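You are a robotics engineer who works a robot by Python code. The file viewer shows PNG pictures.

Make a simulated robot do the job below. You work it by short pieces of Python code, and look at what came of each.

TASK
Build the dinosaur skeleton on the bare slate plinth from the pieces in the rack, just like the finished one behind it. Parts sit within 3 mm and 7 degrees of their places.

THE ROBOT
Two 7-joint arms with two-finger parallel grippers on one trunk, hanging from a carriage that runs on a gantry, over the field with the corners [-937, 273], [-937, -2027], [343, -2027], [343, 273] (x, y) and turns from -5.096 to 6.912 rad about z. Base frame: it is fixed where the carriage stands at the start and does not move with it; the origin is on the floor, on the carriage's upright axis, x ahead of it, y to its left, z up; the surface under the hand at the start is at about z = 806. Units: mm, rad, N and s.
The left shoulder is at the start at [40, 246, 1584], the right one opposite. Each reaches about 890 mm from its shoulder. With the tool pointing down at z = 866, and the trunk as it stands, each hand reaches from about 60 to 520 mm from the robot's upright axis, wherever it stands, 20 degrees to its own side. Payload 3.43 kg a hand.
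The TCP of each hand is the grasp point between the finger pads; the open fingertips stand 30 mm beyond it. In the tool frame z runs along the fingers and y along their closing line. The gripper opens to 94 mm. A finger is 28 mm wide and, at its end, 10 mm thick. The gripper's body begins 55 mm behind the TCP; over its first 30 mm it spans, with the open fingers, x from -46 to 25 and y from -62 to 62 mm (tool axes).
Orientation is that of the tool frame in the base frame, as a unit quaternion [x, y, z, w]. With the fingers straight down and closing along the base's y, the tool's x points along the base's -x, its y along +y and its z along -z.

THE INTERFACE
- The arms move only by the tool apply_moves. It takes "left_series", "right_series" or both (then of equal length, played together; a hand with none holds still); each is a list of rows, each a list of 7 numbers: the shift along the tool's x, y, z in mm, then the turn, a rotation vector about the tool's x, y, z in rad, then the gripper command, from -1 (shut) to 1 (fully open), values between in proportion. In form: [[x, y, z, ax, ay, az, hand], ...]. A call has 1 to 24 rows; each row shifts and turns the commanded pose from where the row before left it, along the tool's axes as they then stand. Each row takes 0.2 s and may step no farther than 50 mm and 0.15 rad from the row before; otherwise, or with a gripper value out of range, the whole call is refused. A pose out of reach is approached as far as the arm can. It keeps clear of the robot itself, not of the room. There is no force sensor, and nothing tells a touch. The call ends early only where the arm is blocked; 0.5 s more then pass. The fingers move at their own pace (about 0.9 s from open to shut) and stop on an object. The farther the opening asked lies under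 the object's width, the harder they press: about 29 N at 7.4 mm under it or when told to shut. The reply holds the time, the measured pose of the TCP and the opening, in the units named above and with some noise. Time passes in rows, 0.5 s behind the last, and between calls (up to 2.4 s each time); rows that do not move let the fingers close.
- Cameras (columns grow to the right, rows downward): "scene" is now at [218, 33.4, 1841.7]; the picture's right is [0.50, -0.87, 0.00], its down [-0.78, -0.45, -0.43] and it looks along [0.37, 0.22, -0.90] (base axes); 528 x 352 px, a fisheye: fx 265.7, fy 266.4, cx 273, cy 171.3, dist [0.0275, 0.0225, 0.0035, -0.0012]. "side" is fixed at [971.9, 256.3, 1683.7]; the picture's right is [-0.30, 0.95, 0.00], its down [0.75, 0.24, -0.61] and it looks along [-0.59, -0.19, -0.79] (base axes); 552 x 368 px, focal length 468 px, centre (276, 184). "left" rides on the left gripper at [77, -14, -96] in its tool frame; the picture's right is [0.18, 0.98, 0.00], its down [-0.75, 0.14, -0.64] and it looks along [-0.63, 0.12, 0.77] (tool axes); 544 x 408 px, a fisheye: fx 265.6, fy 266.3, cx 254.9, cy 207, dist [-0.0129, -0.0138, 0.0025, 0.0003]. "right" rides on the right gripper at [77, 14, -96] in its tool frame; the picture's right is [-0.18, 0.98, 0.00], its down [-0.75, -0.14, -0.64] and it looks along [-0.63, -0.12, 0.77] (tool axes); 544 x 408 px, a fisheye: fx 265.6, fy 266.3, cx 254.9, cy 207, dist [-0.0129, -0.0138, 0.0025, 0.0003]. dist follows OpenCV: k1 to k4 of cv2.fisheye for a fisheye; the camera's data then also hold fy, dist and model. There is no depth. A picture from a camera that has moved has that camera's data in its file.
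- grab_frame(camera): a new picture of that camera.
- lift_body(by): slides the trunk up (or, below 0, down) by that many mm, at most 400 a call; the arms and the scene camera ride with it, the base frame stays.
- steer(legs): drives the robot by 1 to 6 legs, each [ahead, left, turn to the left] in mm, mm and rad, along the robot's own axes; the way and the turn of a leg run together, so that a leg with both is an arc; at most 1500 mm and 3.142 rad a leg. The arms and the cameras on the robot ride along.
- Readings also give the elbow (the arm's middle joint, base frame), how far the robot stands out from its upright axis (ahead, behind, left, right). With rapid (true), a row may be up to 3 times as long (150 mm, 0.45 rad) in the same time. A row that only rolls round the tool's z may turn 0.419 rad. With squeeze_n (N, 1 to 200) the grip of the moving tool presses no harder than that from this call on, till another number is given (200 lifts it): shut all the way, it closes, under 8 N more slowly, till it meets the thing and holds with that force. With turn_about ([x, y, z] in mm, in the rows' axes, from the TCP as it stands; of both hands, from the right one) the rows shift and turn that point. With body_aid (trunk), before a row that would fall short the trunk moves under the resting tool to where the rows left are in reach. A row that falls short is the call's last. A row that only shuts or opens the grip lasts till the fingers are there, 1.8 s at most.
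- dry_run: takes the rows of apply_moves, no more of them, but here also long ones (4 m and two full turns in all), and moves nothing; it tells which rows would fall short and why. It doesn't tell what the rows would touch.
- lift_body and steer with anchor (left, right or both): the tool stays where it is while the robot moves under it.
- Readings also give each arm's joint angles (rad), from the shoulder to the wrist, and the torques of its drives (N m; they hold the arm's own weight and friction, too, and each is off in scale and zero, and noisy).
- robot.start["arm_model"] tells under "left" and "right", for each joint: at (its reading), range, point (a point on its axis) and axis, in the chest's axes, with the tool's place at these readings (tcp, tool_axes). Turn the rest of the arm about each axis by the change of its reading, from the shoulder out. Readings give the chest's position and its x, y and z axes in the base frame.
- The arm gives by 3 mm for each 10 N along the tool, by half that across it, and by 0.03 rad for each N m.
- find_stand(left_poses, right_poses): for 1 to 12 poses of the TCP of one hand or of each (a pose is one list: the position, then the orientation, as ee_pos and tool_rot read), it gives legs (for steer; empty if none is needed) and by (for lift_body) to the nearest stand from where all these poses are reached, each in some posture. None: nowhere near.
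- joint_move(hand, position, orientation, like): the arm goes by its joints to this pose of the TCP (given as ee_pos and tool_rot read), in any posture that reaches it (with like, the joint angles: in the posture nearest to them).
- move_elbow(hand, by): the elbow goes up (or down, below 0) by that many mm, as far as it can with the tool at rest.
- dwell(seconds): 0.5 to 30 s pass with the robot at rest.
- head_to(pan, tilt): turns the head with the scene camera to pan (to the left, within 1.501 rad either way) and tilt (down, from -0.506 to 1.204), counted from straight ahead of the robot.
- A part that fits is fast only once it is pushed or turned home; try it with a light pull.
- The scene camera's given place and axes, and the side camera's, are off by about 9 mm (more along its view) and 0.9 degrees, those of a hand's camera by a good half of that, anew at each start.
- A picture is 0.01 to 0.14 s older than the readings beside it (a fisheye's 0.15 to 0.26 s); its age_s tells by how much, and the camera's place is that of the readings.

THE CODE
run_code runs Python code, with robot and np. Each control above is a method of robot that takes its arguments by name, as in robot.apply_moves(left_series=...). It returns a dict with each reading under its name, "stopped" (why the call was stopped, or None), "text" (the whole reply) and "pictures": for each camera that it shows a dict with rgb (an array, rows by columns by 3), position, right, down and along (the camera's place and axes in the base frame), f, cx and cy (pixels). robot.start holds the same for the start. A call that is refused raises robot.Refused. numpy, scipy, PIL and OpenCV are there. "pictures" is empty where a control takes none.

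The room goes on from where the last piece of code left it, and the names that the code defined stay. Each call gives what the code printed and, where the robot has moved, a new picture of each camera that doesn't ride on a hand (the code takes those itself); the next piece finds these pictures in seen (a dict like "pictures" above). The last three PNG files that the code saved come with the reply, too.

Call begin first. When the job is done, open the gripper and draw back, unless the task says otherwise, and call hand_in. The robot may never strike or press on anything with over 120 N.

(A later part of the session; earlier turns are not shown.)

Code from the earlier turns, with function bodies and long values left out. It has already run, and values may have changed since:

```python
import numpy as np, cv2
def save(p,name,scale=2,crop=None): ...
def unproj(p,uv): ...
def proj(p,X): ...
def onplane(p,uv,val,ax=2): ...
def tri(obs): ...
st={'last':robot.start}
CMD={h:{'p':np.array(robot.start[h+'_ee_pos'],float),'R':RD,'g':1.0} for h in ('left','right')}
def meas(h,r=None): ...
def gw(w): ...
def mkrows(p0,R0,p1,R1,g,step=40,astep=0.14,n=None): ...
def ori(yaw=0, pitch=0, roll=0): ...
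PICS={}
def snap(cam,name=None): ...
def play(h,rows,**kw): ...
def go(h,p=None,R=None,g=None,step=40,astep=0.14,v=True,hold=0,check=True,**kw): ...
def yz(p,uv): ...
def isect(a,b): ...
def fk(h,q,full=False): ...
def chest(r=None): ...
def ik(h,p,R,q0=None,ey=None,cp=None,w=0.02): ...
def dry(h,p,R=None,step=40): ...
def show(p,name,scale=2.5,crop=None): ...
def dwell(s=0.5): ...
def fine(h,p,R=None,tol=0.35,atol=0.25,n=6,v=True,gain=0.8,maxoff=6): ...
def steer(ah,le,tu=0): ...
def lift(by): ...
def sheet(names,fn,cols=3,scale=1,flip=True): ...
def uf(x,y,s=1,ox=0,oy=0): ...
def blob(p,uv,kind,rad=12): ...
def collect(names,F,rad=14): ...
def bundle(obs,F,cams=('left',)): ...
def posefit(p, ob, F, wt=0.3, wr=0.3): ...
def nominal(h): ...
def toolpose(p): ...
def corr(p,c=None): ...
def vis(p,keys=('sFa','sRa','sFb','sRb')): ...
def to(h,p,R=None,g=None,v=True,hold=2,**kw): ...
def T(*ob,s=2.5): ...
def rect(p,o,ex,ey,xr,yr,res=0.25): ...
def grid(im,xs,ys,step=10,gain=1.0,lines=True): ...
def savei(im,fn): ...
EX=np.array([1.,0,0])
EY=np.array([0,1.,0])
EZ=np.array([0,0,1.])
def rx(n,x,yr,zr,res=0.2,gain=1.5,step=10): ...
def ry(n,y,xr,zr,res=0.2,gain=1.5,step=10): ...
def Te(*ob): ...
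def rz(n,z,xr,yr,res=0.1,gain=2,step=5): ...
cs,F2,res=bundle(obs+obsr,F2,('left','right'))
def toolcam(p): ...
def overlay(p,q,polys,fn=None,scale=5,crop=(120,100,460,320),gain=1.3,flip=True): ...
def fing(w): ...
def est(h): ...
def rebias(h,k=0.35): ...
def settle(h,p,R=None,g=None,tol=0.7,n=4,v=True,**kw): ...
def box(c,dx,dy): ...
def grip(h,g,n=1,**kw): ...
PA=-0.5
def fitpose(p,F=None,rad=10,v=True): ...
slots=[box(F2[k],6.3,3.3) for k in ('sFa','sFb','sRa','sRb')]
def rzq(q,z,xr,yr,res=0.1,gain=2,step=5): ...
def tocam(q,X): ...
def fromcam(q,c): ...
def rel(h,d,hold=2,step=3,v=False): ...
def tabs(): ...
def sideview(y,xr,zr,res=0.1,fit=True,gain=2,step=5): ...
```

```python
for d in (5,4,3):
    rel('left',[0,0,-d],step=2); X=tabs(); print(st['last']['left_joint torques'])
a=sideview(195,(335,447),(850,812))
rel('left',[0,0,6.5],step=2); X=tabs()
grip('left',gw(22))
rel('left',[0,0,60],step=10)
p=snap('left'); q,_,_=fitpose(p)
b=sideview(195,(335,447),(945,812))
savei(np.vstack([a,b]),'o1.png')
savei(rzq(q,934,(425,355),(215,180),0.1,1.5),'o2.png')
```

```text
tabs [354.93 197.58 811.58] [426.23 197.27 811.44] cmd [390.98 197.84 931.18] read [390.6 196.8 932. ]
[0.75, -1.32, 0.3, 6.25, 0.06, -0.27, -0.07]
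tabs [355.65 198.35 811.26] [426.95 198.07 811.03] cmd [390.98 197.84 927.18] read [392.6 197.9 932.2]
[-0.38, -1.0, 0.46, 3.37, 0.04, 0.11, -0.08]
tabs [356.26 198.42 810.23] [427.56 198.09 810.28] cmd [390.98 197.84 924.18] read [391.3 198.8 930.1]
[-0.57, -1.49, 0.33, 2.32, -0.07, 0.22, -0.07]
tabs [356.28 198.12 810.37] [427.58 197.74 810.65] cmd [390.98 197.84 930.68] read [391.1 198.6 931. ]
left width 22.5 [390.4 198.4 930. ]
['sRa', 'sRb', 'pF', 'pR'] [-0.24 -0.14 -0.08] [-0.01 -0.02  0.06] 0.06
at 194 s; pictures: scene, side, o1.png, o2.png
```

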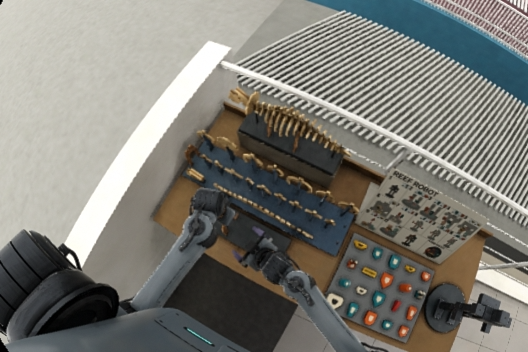

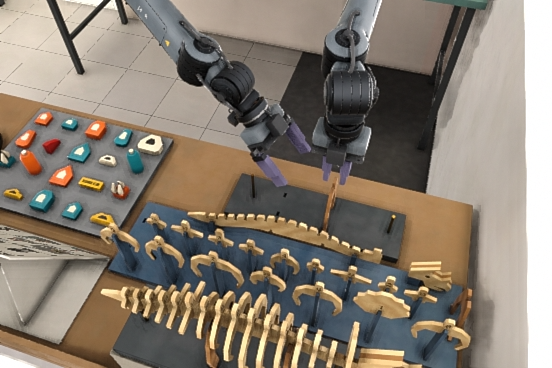

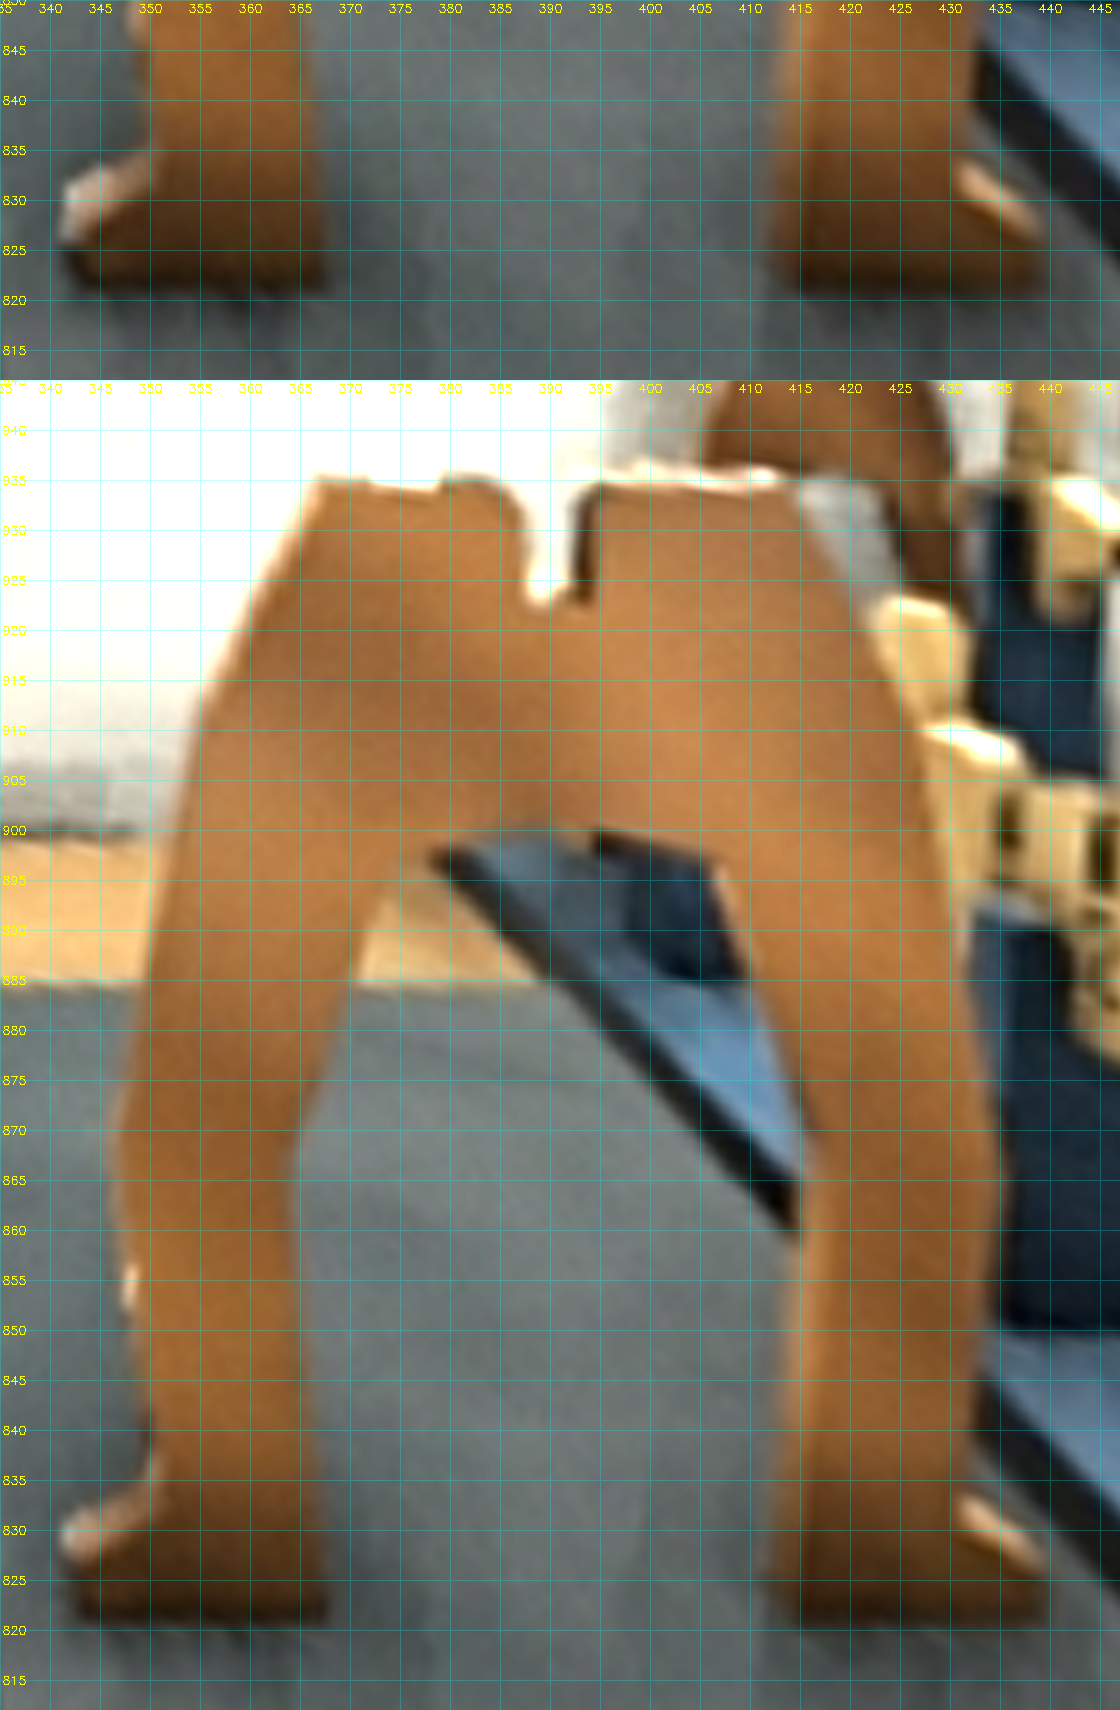

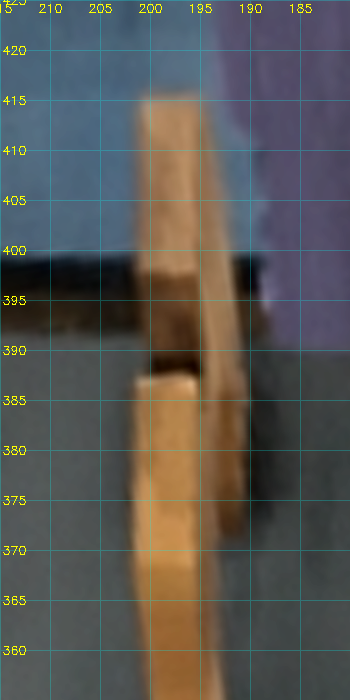

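```python
to('right',[330,-20,1030],ori(70,30))
to('right',[310,-200,1040],ori(45,15))
to('left',[400,230,1060],ori(45,5),g=gw(76))
steer(50,140)
print(st['last']['stands out'],CMD['left']['p'])
to('left',[552,400,1040],ori(90,8)); dwell(); rebias('left'); snap('left','j0')
print(st['last']['text'])
show(PICS['j0'],'o1.png',2.5)
```

```text
right at [ 329.9  -21.1 1029.9] err [-0.1 -1.1 -0.1] rot err deg [0.32 0.04 0.12] w 93.8 t 195.7
right at [ 313.4 -203.9 1039.2] err [ 3.4 -3.9 -0.8] rot err deg [ 0.23 -0.35  0.35] w 93.8 t 197.2
left at [ 400.3  230.8 1061.3] err [0.3 0.8 1.3] rot err deg [-0.11 -0.26  0.06] w 75.6 t 198.9
chest [ 170.6   94.2 1583.1] [1. 0. 0.] [173.1, 92.4, -0.004]
[328.0, 144.0, 359.0, 568.0] [ 451.43  368.58 1059.2 ]
left at [ 550.1  402.3 1041.2] err [-1.9  2.3  1.2] rot err deg [ 0.11  0.01 -0.16] w 75.6 t 202.7
t: 203.2
left_ee_pos: [550.5, 402.2, 1041.4]
left_tool_rot: [-0.704, 0.706, 0.049, 0.051]
left_width: 75.6
left_joint angles: [-0.054, 0.225, -0.305, 1.684, 1.058, -1.642, 0.829]
left_joint torques: [8.48, 1.62, 3.01, 7.61, 0.08, 0.06, -0.14]
left_elbow: [223.5, 407.5, 1250.6]
right_ee_pos: [365.0, -63.4, 1038.5]
right_tool_rot: [-0.381, 0.915, 0.05, 0.123]
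right_width: 93.8
right_joint angles: [-0.26, 0.86, -0.838, 2.161, -0.408, -1.012, 0.726]
right_joint torques: [3.29, 5.63, 2.82, 10.43, 0.31, 0.1, 0.1]
right_elbow: [168.4, -394.3, 1347.8]
trunk travel left (down, up): [-736.0, 45.0]
robot x, y, heading: [173.1, 92.4, -0.004]
stands out: [434.0, 94.0, 382.0, 568.0]
chest position: [170.6, 94.2, 1583.1]
chest axes: [[1.0, -0.0017, 0.0], [0.0017, 1.0, 0.0], [0.0, 0.0, 1.0]]
head pan, tilt: [0.499, 1.199]
at 203 s; pictures: scene, side, o1.png
```

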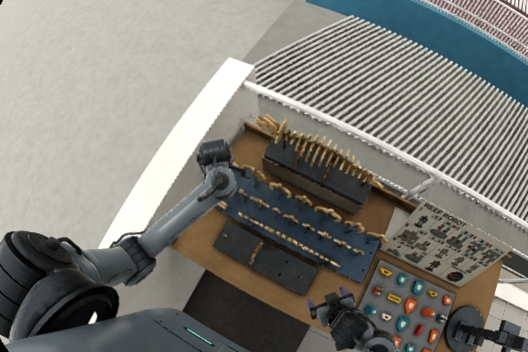

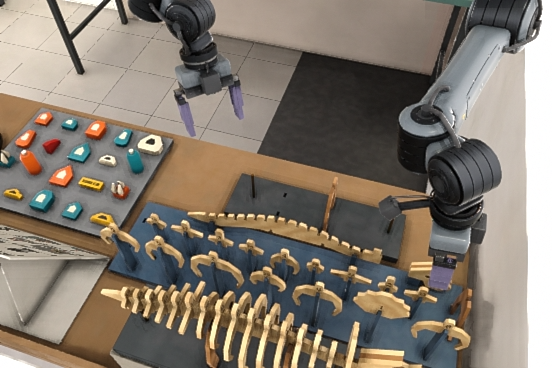

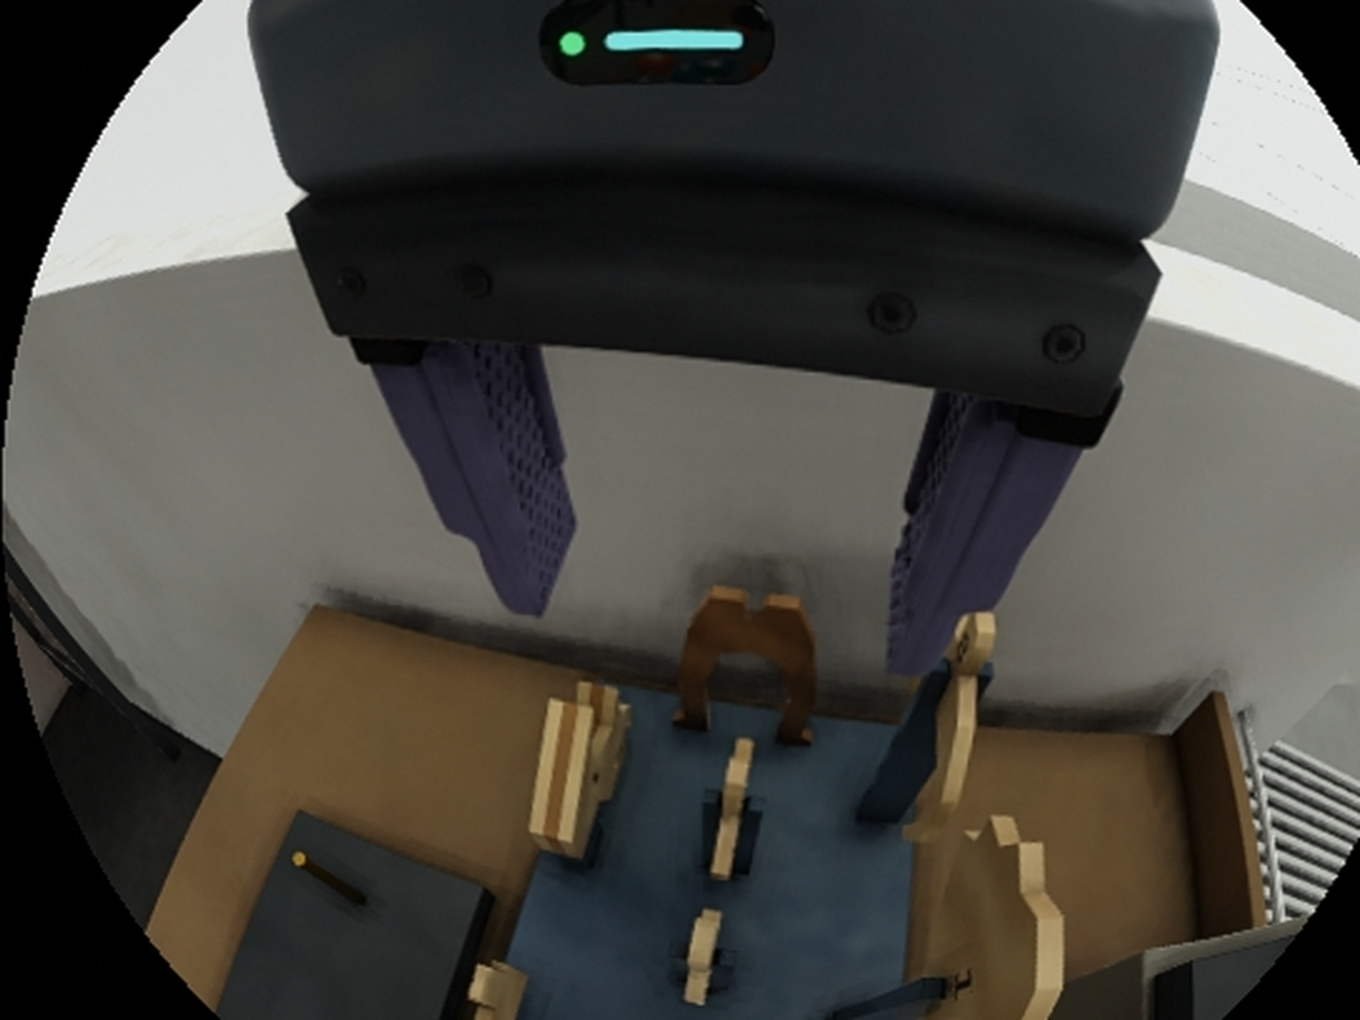

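```python
RN=ori(90,8); TN=np.array([552.5,471.2,879.2])
pl=settle('left',[552.5,465,1000],RN,step=20)
print(dry('left',[552.5,471.2,879],RN)); print(st['last']['stands out'],st['last']['left_joint angles'],st['last']['left_elbow'])
a=rzq(corr(pl),926.5,(580,525),(498,458),0.1,1.5); b=rzq(corr(PICS['j0']),926.5,(580,525),(498,458),0.1,1.5); c=rzq(corr(PICS['f0']),926.5,(580,525),(498,458),0.1,1.5)
savei(np.hstack([a,b,c]),'o1.png')
S2=snap('side'); save(S2,'o2.png',5,(370,150,552,368))
show(pl,'o3.png',2)
```

```text
left settled 3 [ 552.98  464.67 1000.11] err [ 0.48 -0.33  0.11] [-0.11 -0.25  0.06] w 75.6 t 206.6
every row is in reach
[435.0, 94.0, 408.0, 568.0] [-0.042, 0.024, 0.08, 1.532, 0.871, -1.429, 0.63] [230.2, 350.4, 1246.3]
at 207 s; pictures: scene, side, o1.png, o2.png, o3.png
```

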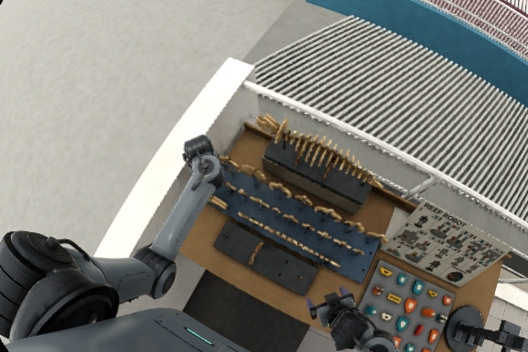

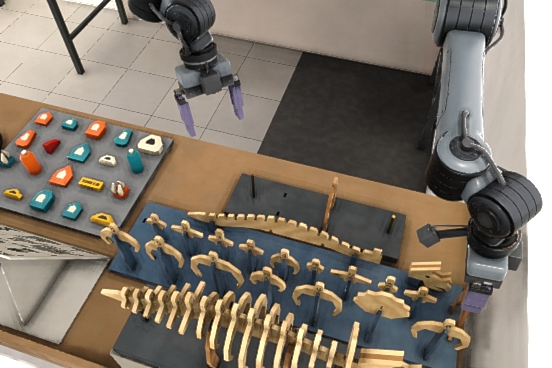

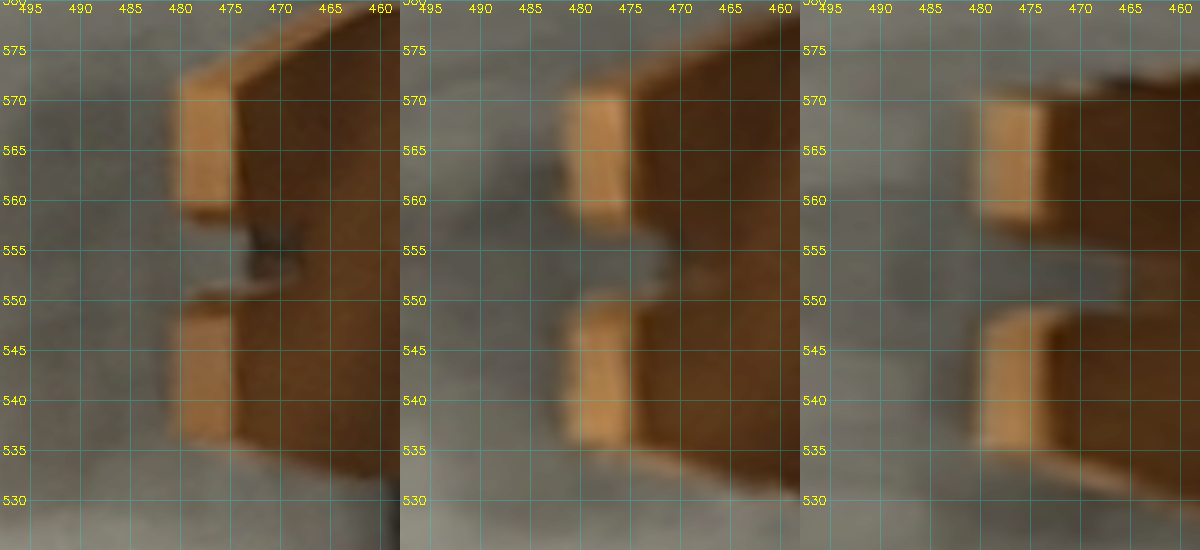

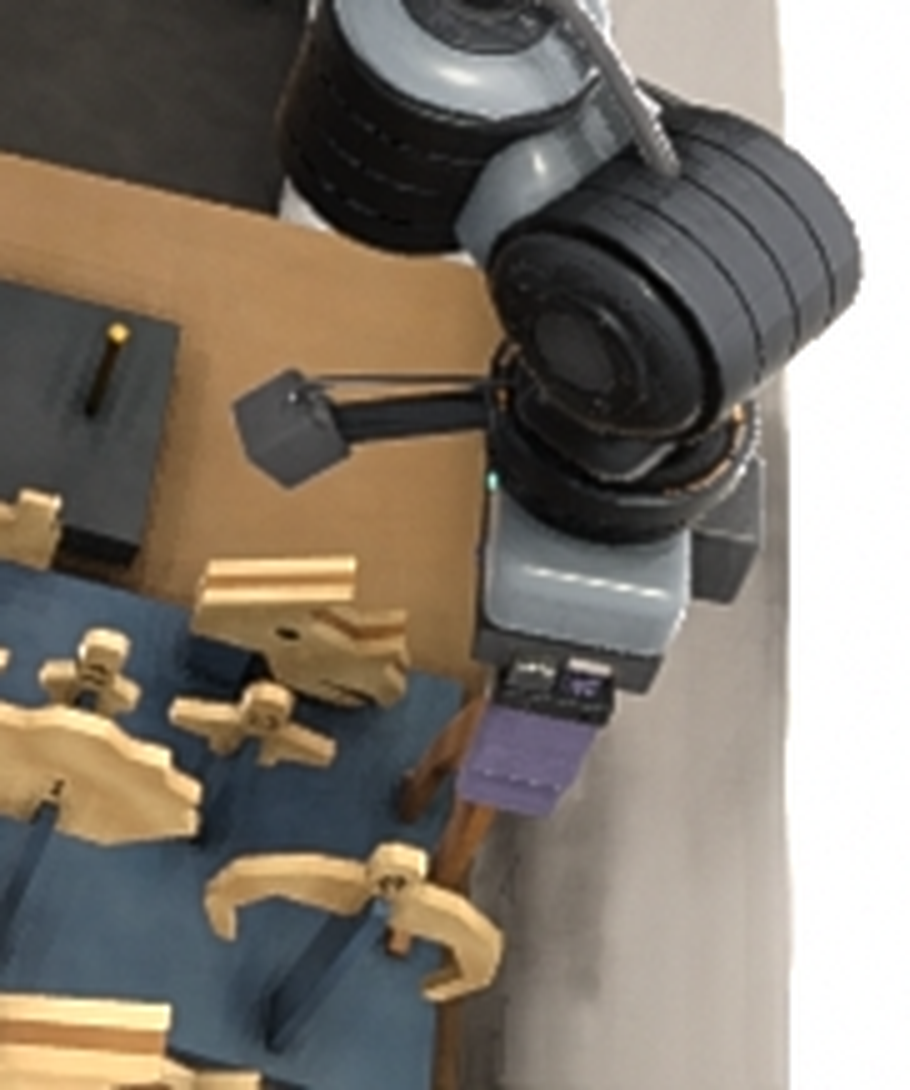

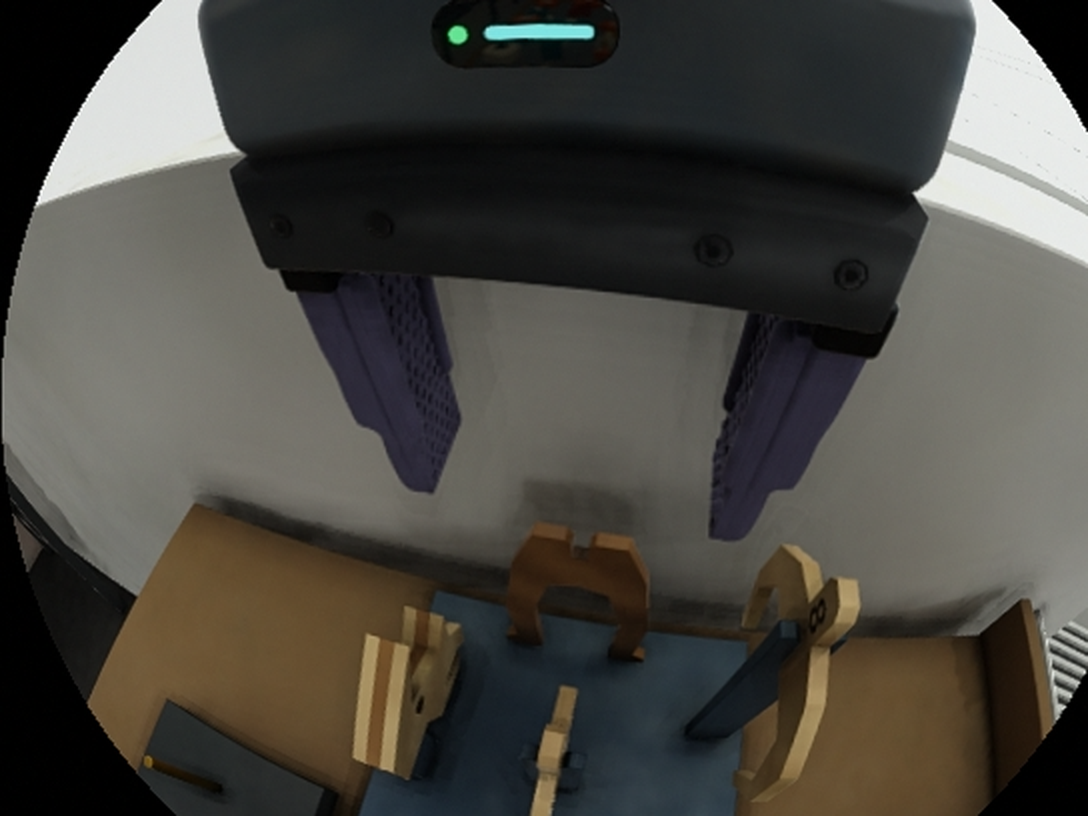

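```python
TN=np.array([553.2,470.7,879.2])
for z in (960,930,905):
    go('left',[TN[0],TN[1],z],RN,step=8,hold=2); rebias('left'); print(st['last']['stands out'],st['last']['left_joint torques'])
pl=snap('left'); show(pl,'o1.png',2)
save(snap('side'),'o2.png',5,(370,150,552,368))
```

```text
left at [552.7 469.2 959.4] err [-0.5 -1.5 -0.6] rot err deg [-0.13 -0.25  0.06] w 75.6 t 208.3
[435.0, 94.0, 414.0, 568.0] [9.49, 2.06, -0.37, 7.61, 0.2, 0.01, -0.03]
left at [553.7 469.4 928.6] err [ 0.5 -1.3 -1.4] rot err deg [-0.22 -0.34  0.22] w 75.6 t 209.6
[435.0, 94.0, 414.0, 568.0] [10.03, 1.21, -0.94, 7.66, 0.08, 0.08, -0.05]
left at [553.4 472.  903.9] err [ 0.2  1.3 -1.1] rot err deg [-0.05 -0.17  0.07] w 75.6 t 211.0
[437.0, 94.0, 415.0, 568.0] [10.13, 0.97, -0.07, 7.29, 0.09, 0.18, -0.06]
at 211 s; pictures: scene, side, o1.png, o2.png
```

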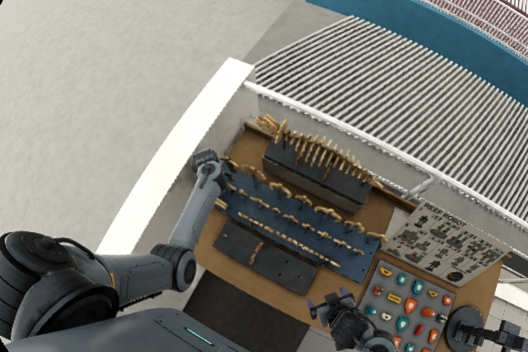

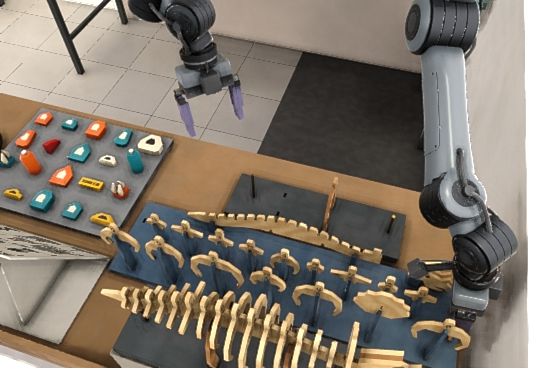

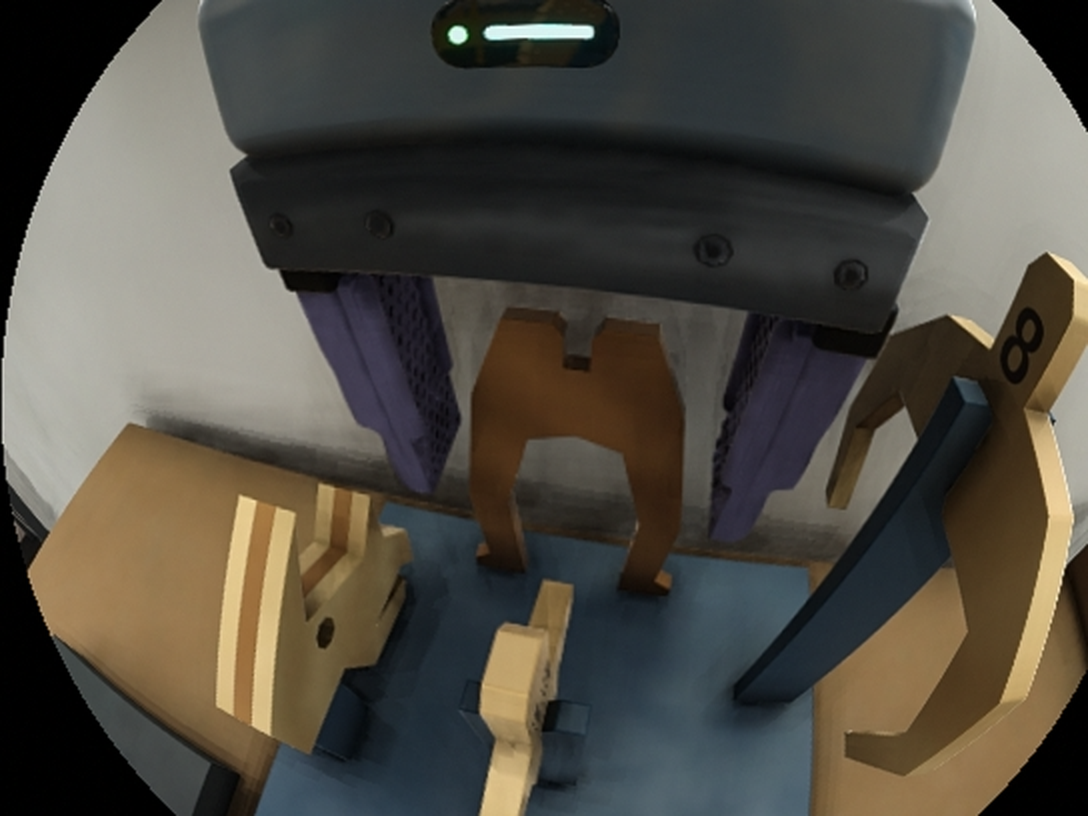

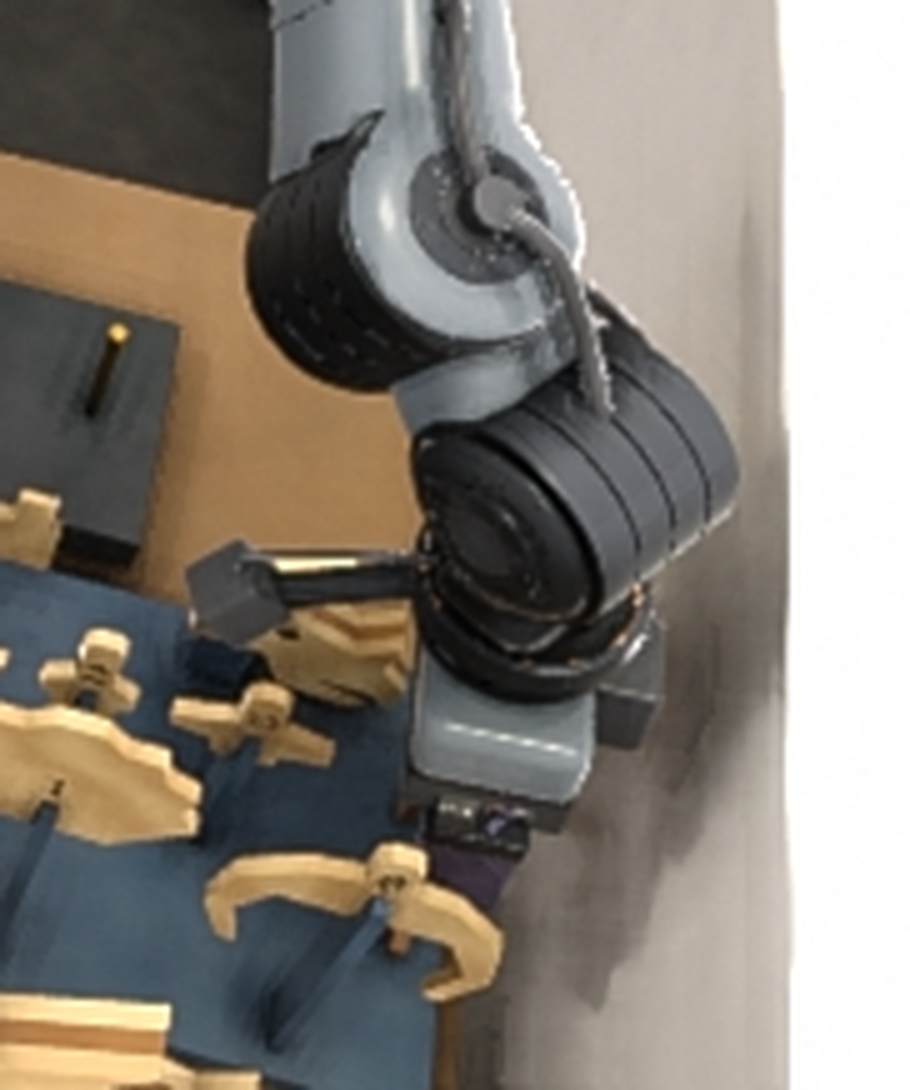

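```python
pl=settle('left',TN,RN,step=6)
ql=corr(pl)
a=grid(*rect(ql,[0,474.7,0],EX,EZ,(500,606),(935,805),0.125),step=5,gain=2)
savei(a,'o1.png'); show(pl,'o2.png',2)
```

```text
left settled 3 [551.84 471.43 878.93] err [-1.36  0.73 -0.27] [ 0.27 -0.03  0.05] w 75.6 t 214.6
at 215 s; pictures: scene, side, o1.png, o2.png
```

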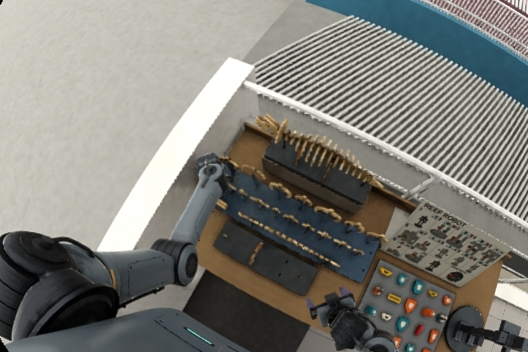

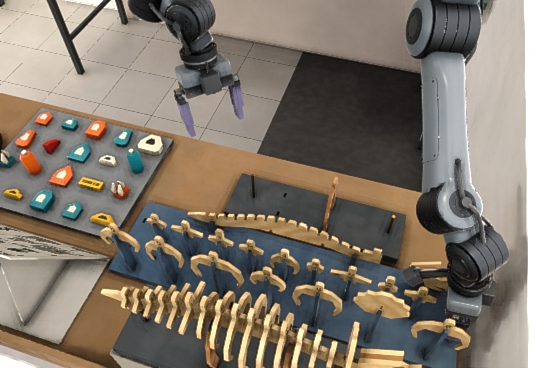

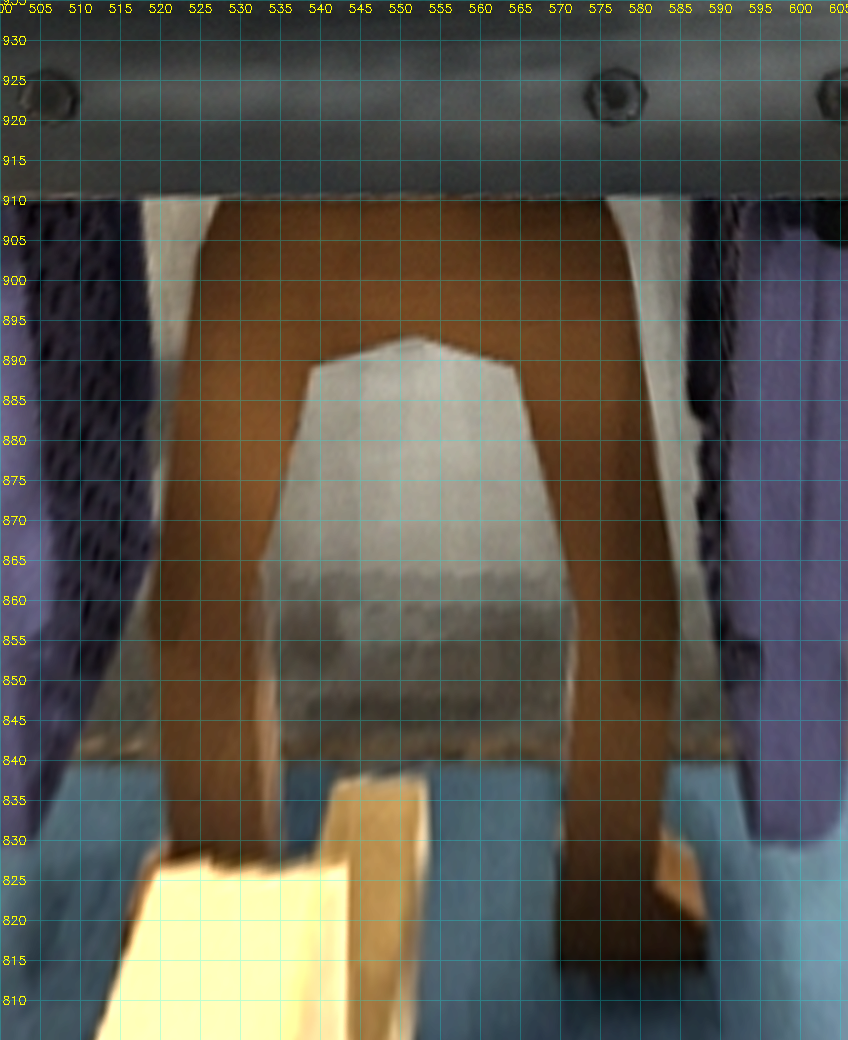

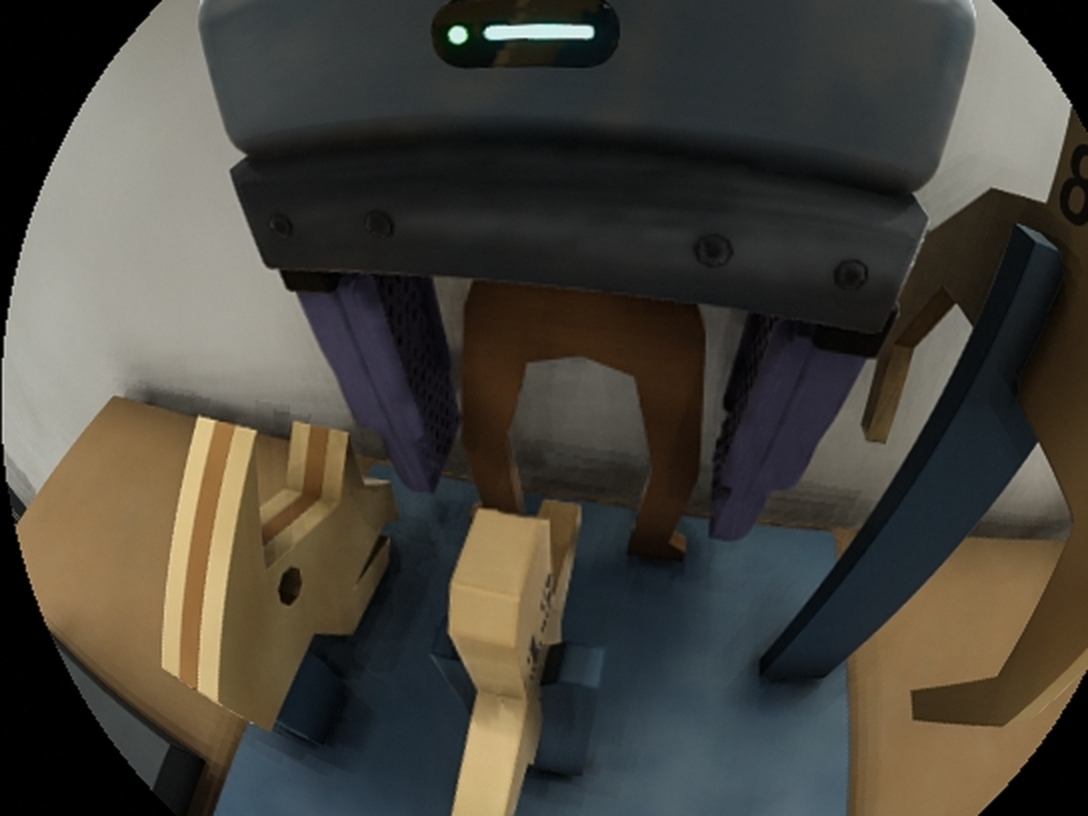

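```python
grip('left',-1)
pg=snap('left','legN_grasp')
rel('left',[0,0,6],step=3,v=True); rel('left',[0,0,10],step=4,v=True)
p1=snap('left')
rel('left',[0,-3,60],step=10,v=True)
go('left',[553,462,1040],RN,step=15,hold=2)
p2=snap('left','legN_up')
savei(np.hstack([overlay(x,corr(x),[],crop=(200,120,400,320),scale=3,gain=1.8) for x in (pg,p1,p2)]),'o1.png')
```

```text
left width 66.1 [553.8 471.4 879.2]
left at [554.4 471.6 886.2] err [1.68 0.64 1.1 ] rot err deg [0.05 0.32 0.09] w 66.1 t 217.1
left at [552.8 470.5 894.7] err [ 0.08 -0.46 -0.4 ] rot err deg [0.05 0.32 0.09] w 66.1 t 218.2
left at [554.1 467.2 954.1] err [ 1.38 -0.76 -1.  ] rot err deg [-0.11  0.32  0.09] w 66.1 t 220.1
left at [ 554.6  463.3 1037.7] err [ 1.6  1.3 -2.3] rot err deg [-0.05  0.32  0.1 ] w 66.1 t 222.0
at 222 s; pictures: scene, side, o1.png
```

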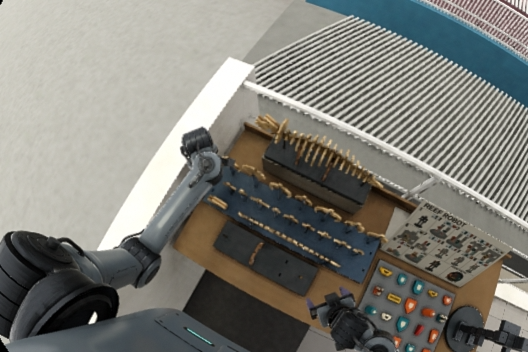

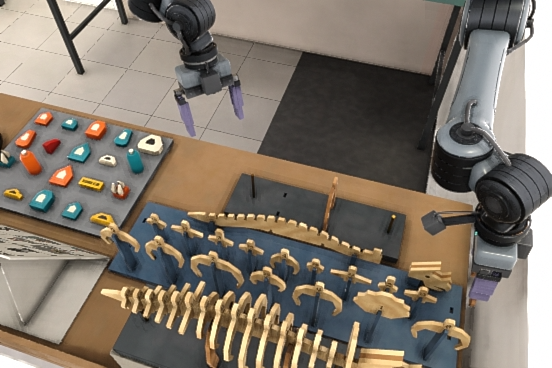

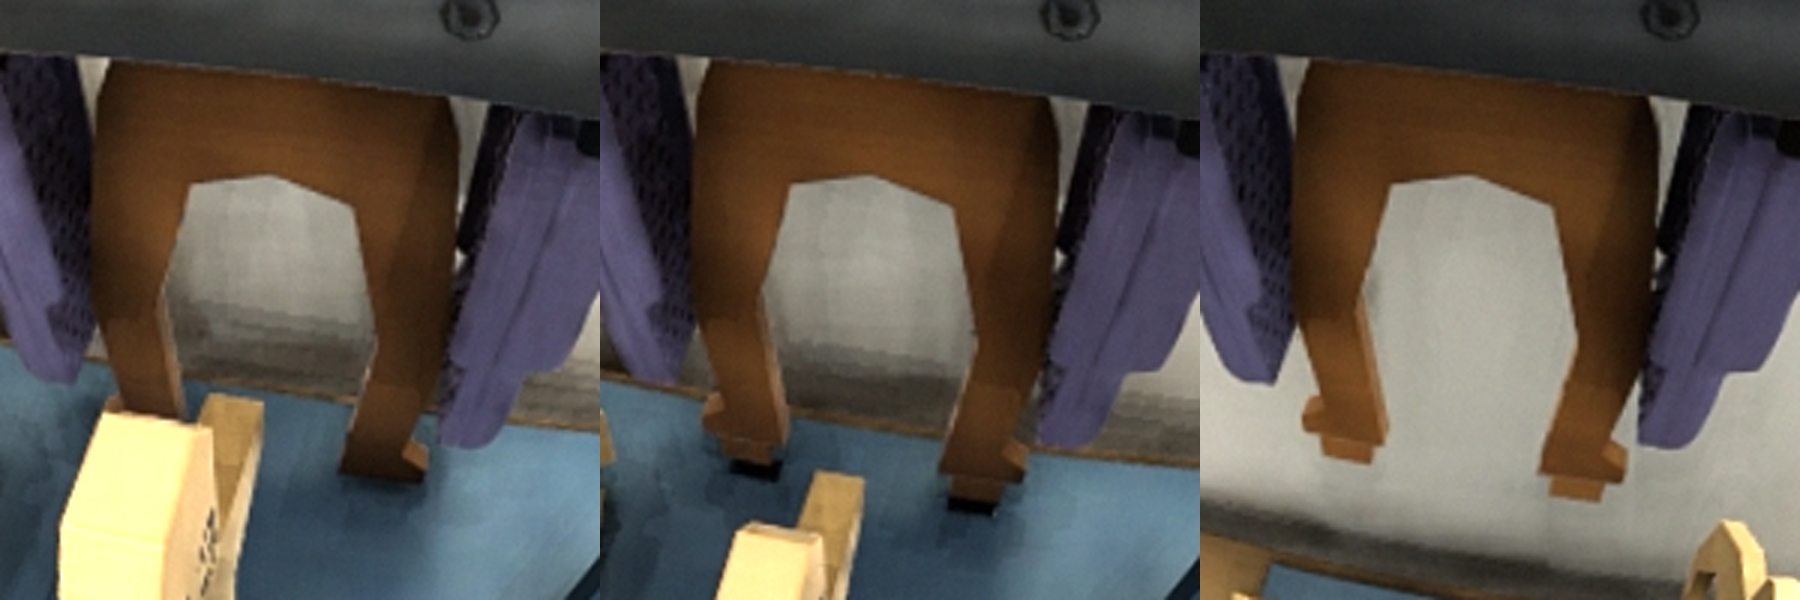

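```python
to('left',[450,330,1045],RN,step=25)
steer(-60,-110)
to('left',[390.3,81,1030],ori(90+PA,8),step=25); rebias('left')
print(st['last']['left_joint angles'],st['last']['left_elbow'],CMD['right']['p'])
print(dry('left',[390.3,81,885]))
print(dry('right',[300,30,900],ori(35,45)))
```

```text
left at [ 449.   330.1 1044.2] err [-1.   0.1 -0.8] rot err deg [0.11 0.32 0.1 ] w 66.1 t 223.9
chest [ 113.   -15.8 1582.9] [1. 0. 0.] [114.2, -12.3, -0.001]
left at [ 388.6   81.5 1026.8] err [-1.7  0.5 -3.2] rot err deg [0.43 0.35 0.12] w 66.1 t 228.5
[0.066, 0.314, -1.126, 1.759, 1.119, -1.721, 1.571] [187.5, 304.9, 1253.4] [ 305.07 -172.27 1039.1 ]
every row is in reach
every row is in reach
at 228 s; pictures: scene, side
```

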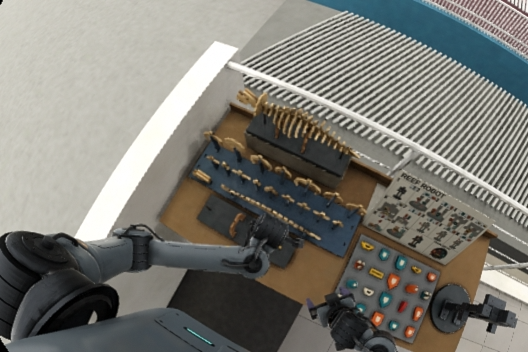

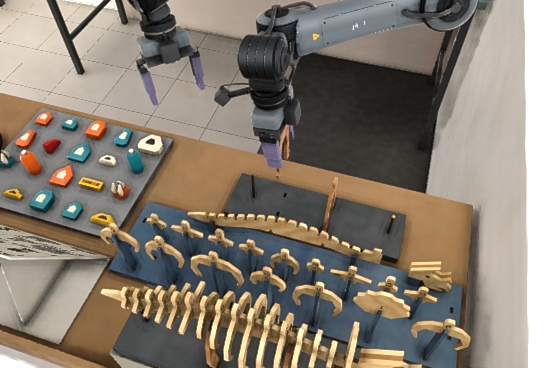

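```python
to('right',[290,-60,960],ori(35,40))
to('right',[295,35,890],ori(30,45),step=20); dwell(); rebias('right')
pl=settle('left',[390.3,81.5,908],ori(90+PA,8),step=15)
pr=snap('right')
ql,_,_=fitpose(pl); qr,_,_=fitpose(pr)
slots=[box(F2[k],6.3,3.3) for k in ('sFa','sFb','sRa','sRb')]
overlay(pl,ql,slots,'o1.png',crop=(200,150,400,320),scale=6,gain=1.6)
overlay(pr,qr,slots,'o2.png',crop=(120,150,420,330),scale=5,gain=1.6)
```

```text
right at [288.6 -61.3 962.6] err [-1.4 -1.3  2.6] rot err deg [-0.08 -0.35 -0.15] w 93.8 t 229.9
right at [294.2  31.3 891.9] err [-0.8 -3.7  1.9] rot err deg [-0.07 -0.56 -0.11] w 93.8 t 231.7
left settled 1 [389.71  81.82 907.52] err [-0.59  0.32 -0.48] [-0.09  0.18  0.15] w 66.1 t 235.3
Traceback (most recent call last):
  File "code50", line 6, in <module>
    ql,_,_=fitpose(pl); qr,_,_=fitpose(pr)
           ~~~~~~~^^^^
  File "code37", line 12, in fitpose
    q2,t,r,e=posefit(p,ob,F,0.25,0.25)
             ~~~~~~~^^^^^^^^^^^^^^^^^^
  File "code14", line 12, in posefit
    s=least_squares(lambda x:np.r_[np.concatenate([proj(mk(x),F[k])[0]-uv for k,uv in ob]),wt*x[:3],wr*x[3:]],np.zeros(6))
  File "code14", line 12, in <lambda>
    s=least_squares(lambda x:np.r_[np.concatenate([proj(mk(x),F[k])[0]-uv for k,uv in ob]),wt*x[:3],wr*x[3:]],np.zeros(6))
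                                   ~~~~~~~~~~~~~~^^^^^^^^^^^^^^^^^^^^^^^^^^^^^^^^^^^^^^^^^
ValueError: need at least one array to concatenate
at 235 s; pictures: scene, side
```

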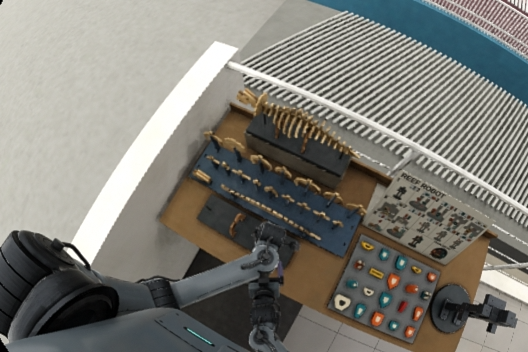

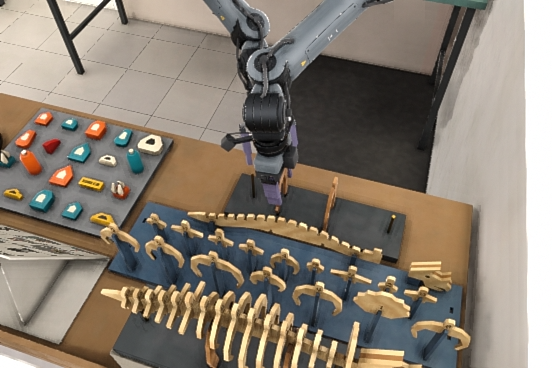

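```python
ql=corr(pl); qr=corr(pr)
slots=[box(F2[k],6.3,3.3) for k in ('sFa','sFb','sRa','sRb')]+[[F2['pR']]]
overlay(pl,ql,slots,'o1.png',crop=(200,150,400,400),scale=5,gain=1.6)
overlay(pr,qr,slots,'o2.png',crop=(120,130,420,330),scale=5,gain=1.6)
```

```text
at 235 s; pictures: o1.png, o2.png
```

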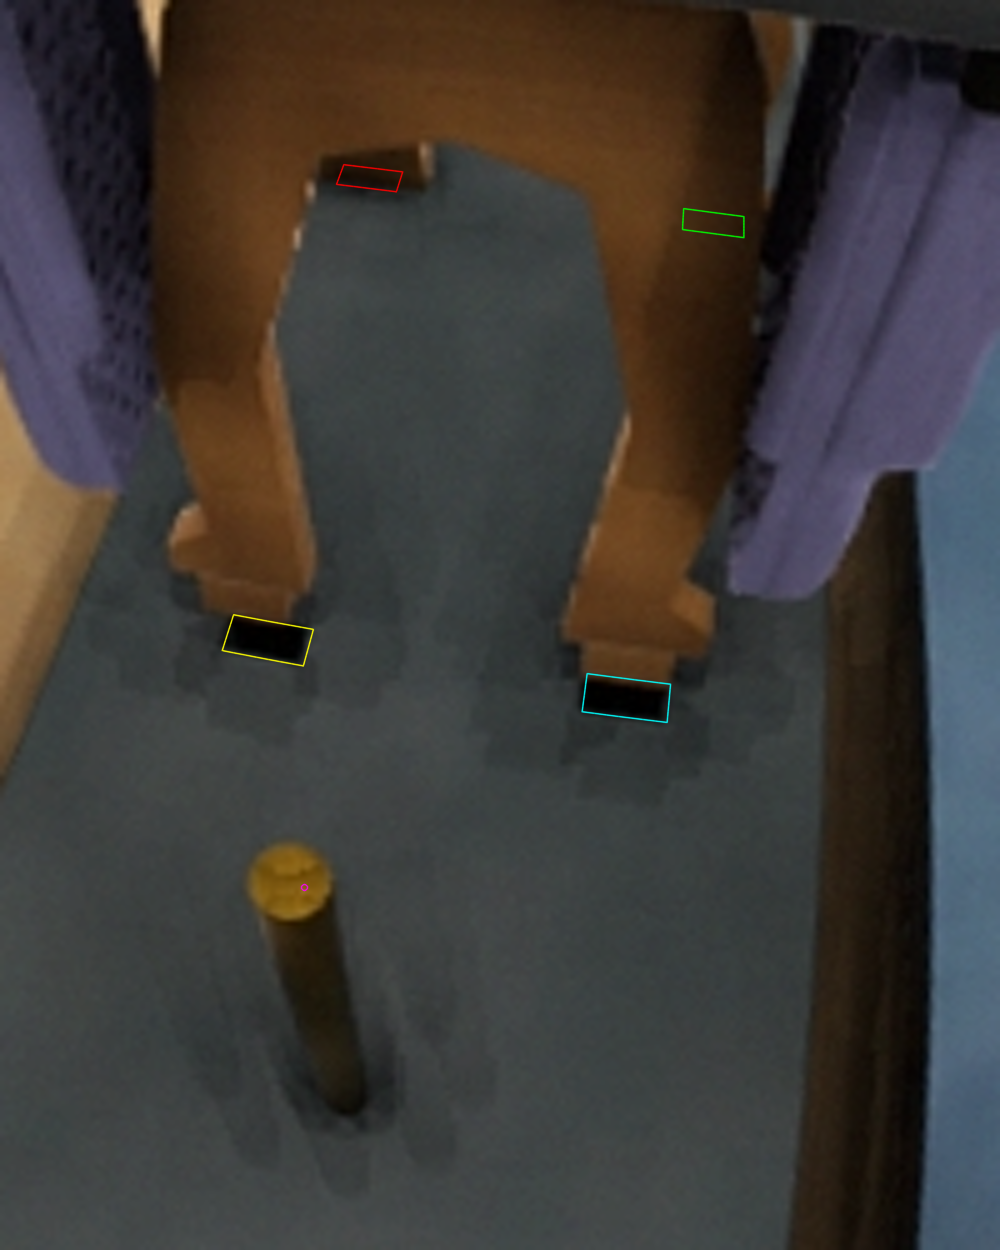

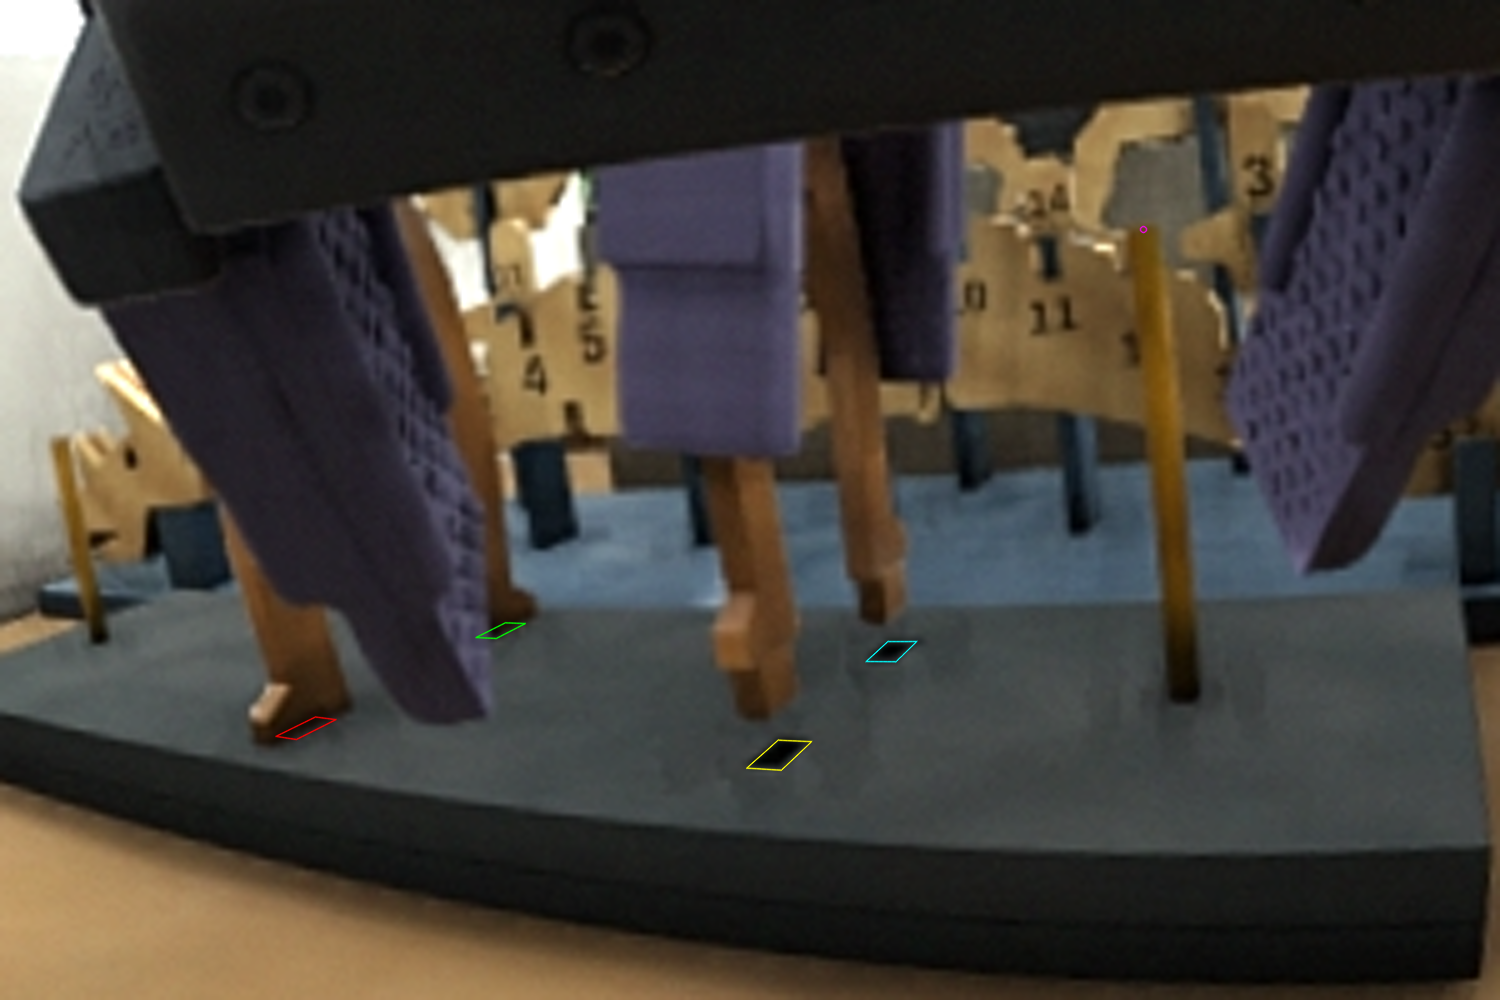

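```python
def ryq(q,y,xr,zr,res=0.1,gain=2,step=5): return grid(*rect(q,[0,y,0],EX,EZ,xr,zr,res),step=step,gain=gain)
def rxq(q,x,yr,zr,res=0.1,gain=2,step=5): return grid(*rect(q,[x,0,0],EY,EZ,yr,zr,res),step=step,gain=gain)
def legN_views(ql,qr,fn='o1.png',yf=85.0):
    a=ryq(ql,yf,(345,435),(853,813),0.06,2.2,2)
    b=rxq(qr,357,(100,70),(853,813),0.06,2.2,2); c=rxq(qr,411.3,(100,70),(853,813),0.06,2.2,2); d=rzq(ql,821.9,(375,335),(100,70),0.06,2.2,2)
    w=np.hstack([b,c,d]); savei(np.vstack([a[:,:1500],w[:,:1500]]),fn)
legN_views(ql,qr)
```

```text
at 235 s; pictures: o1.png
```

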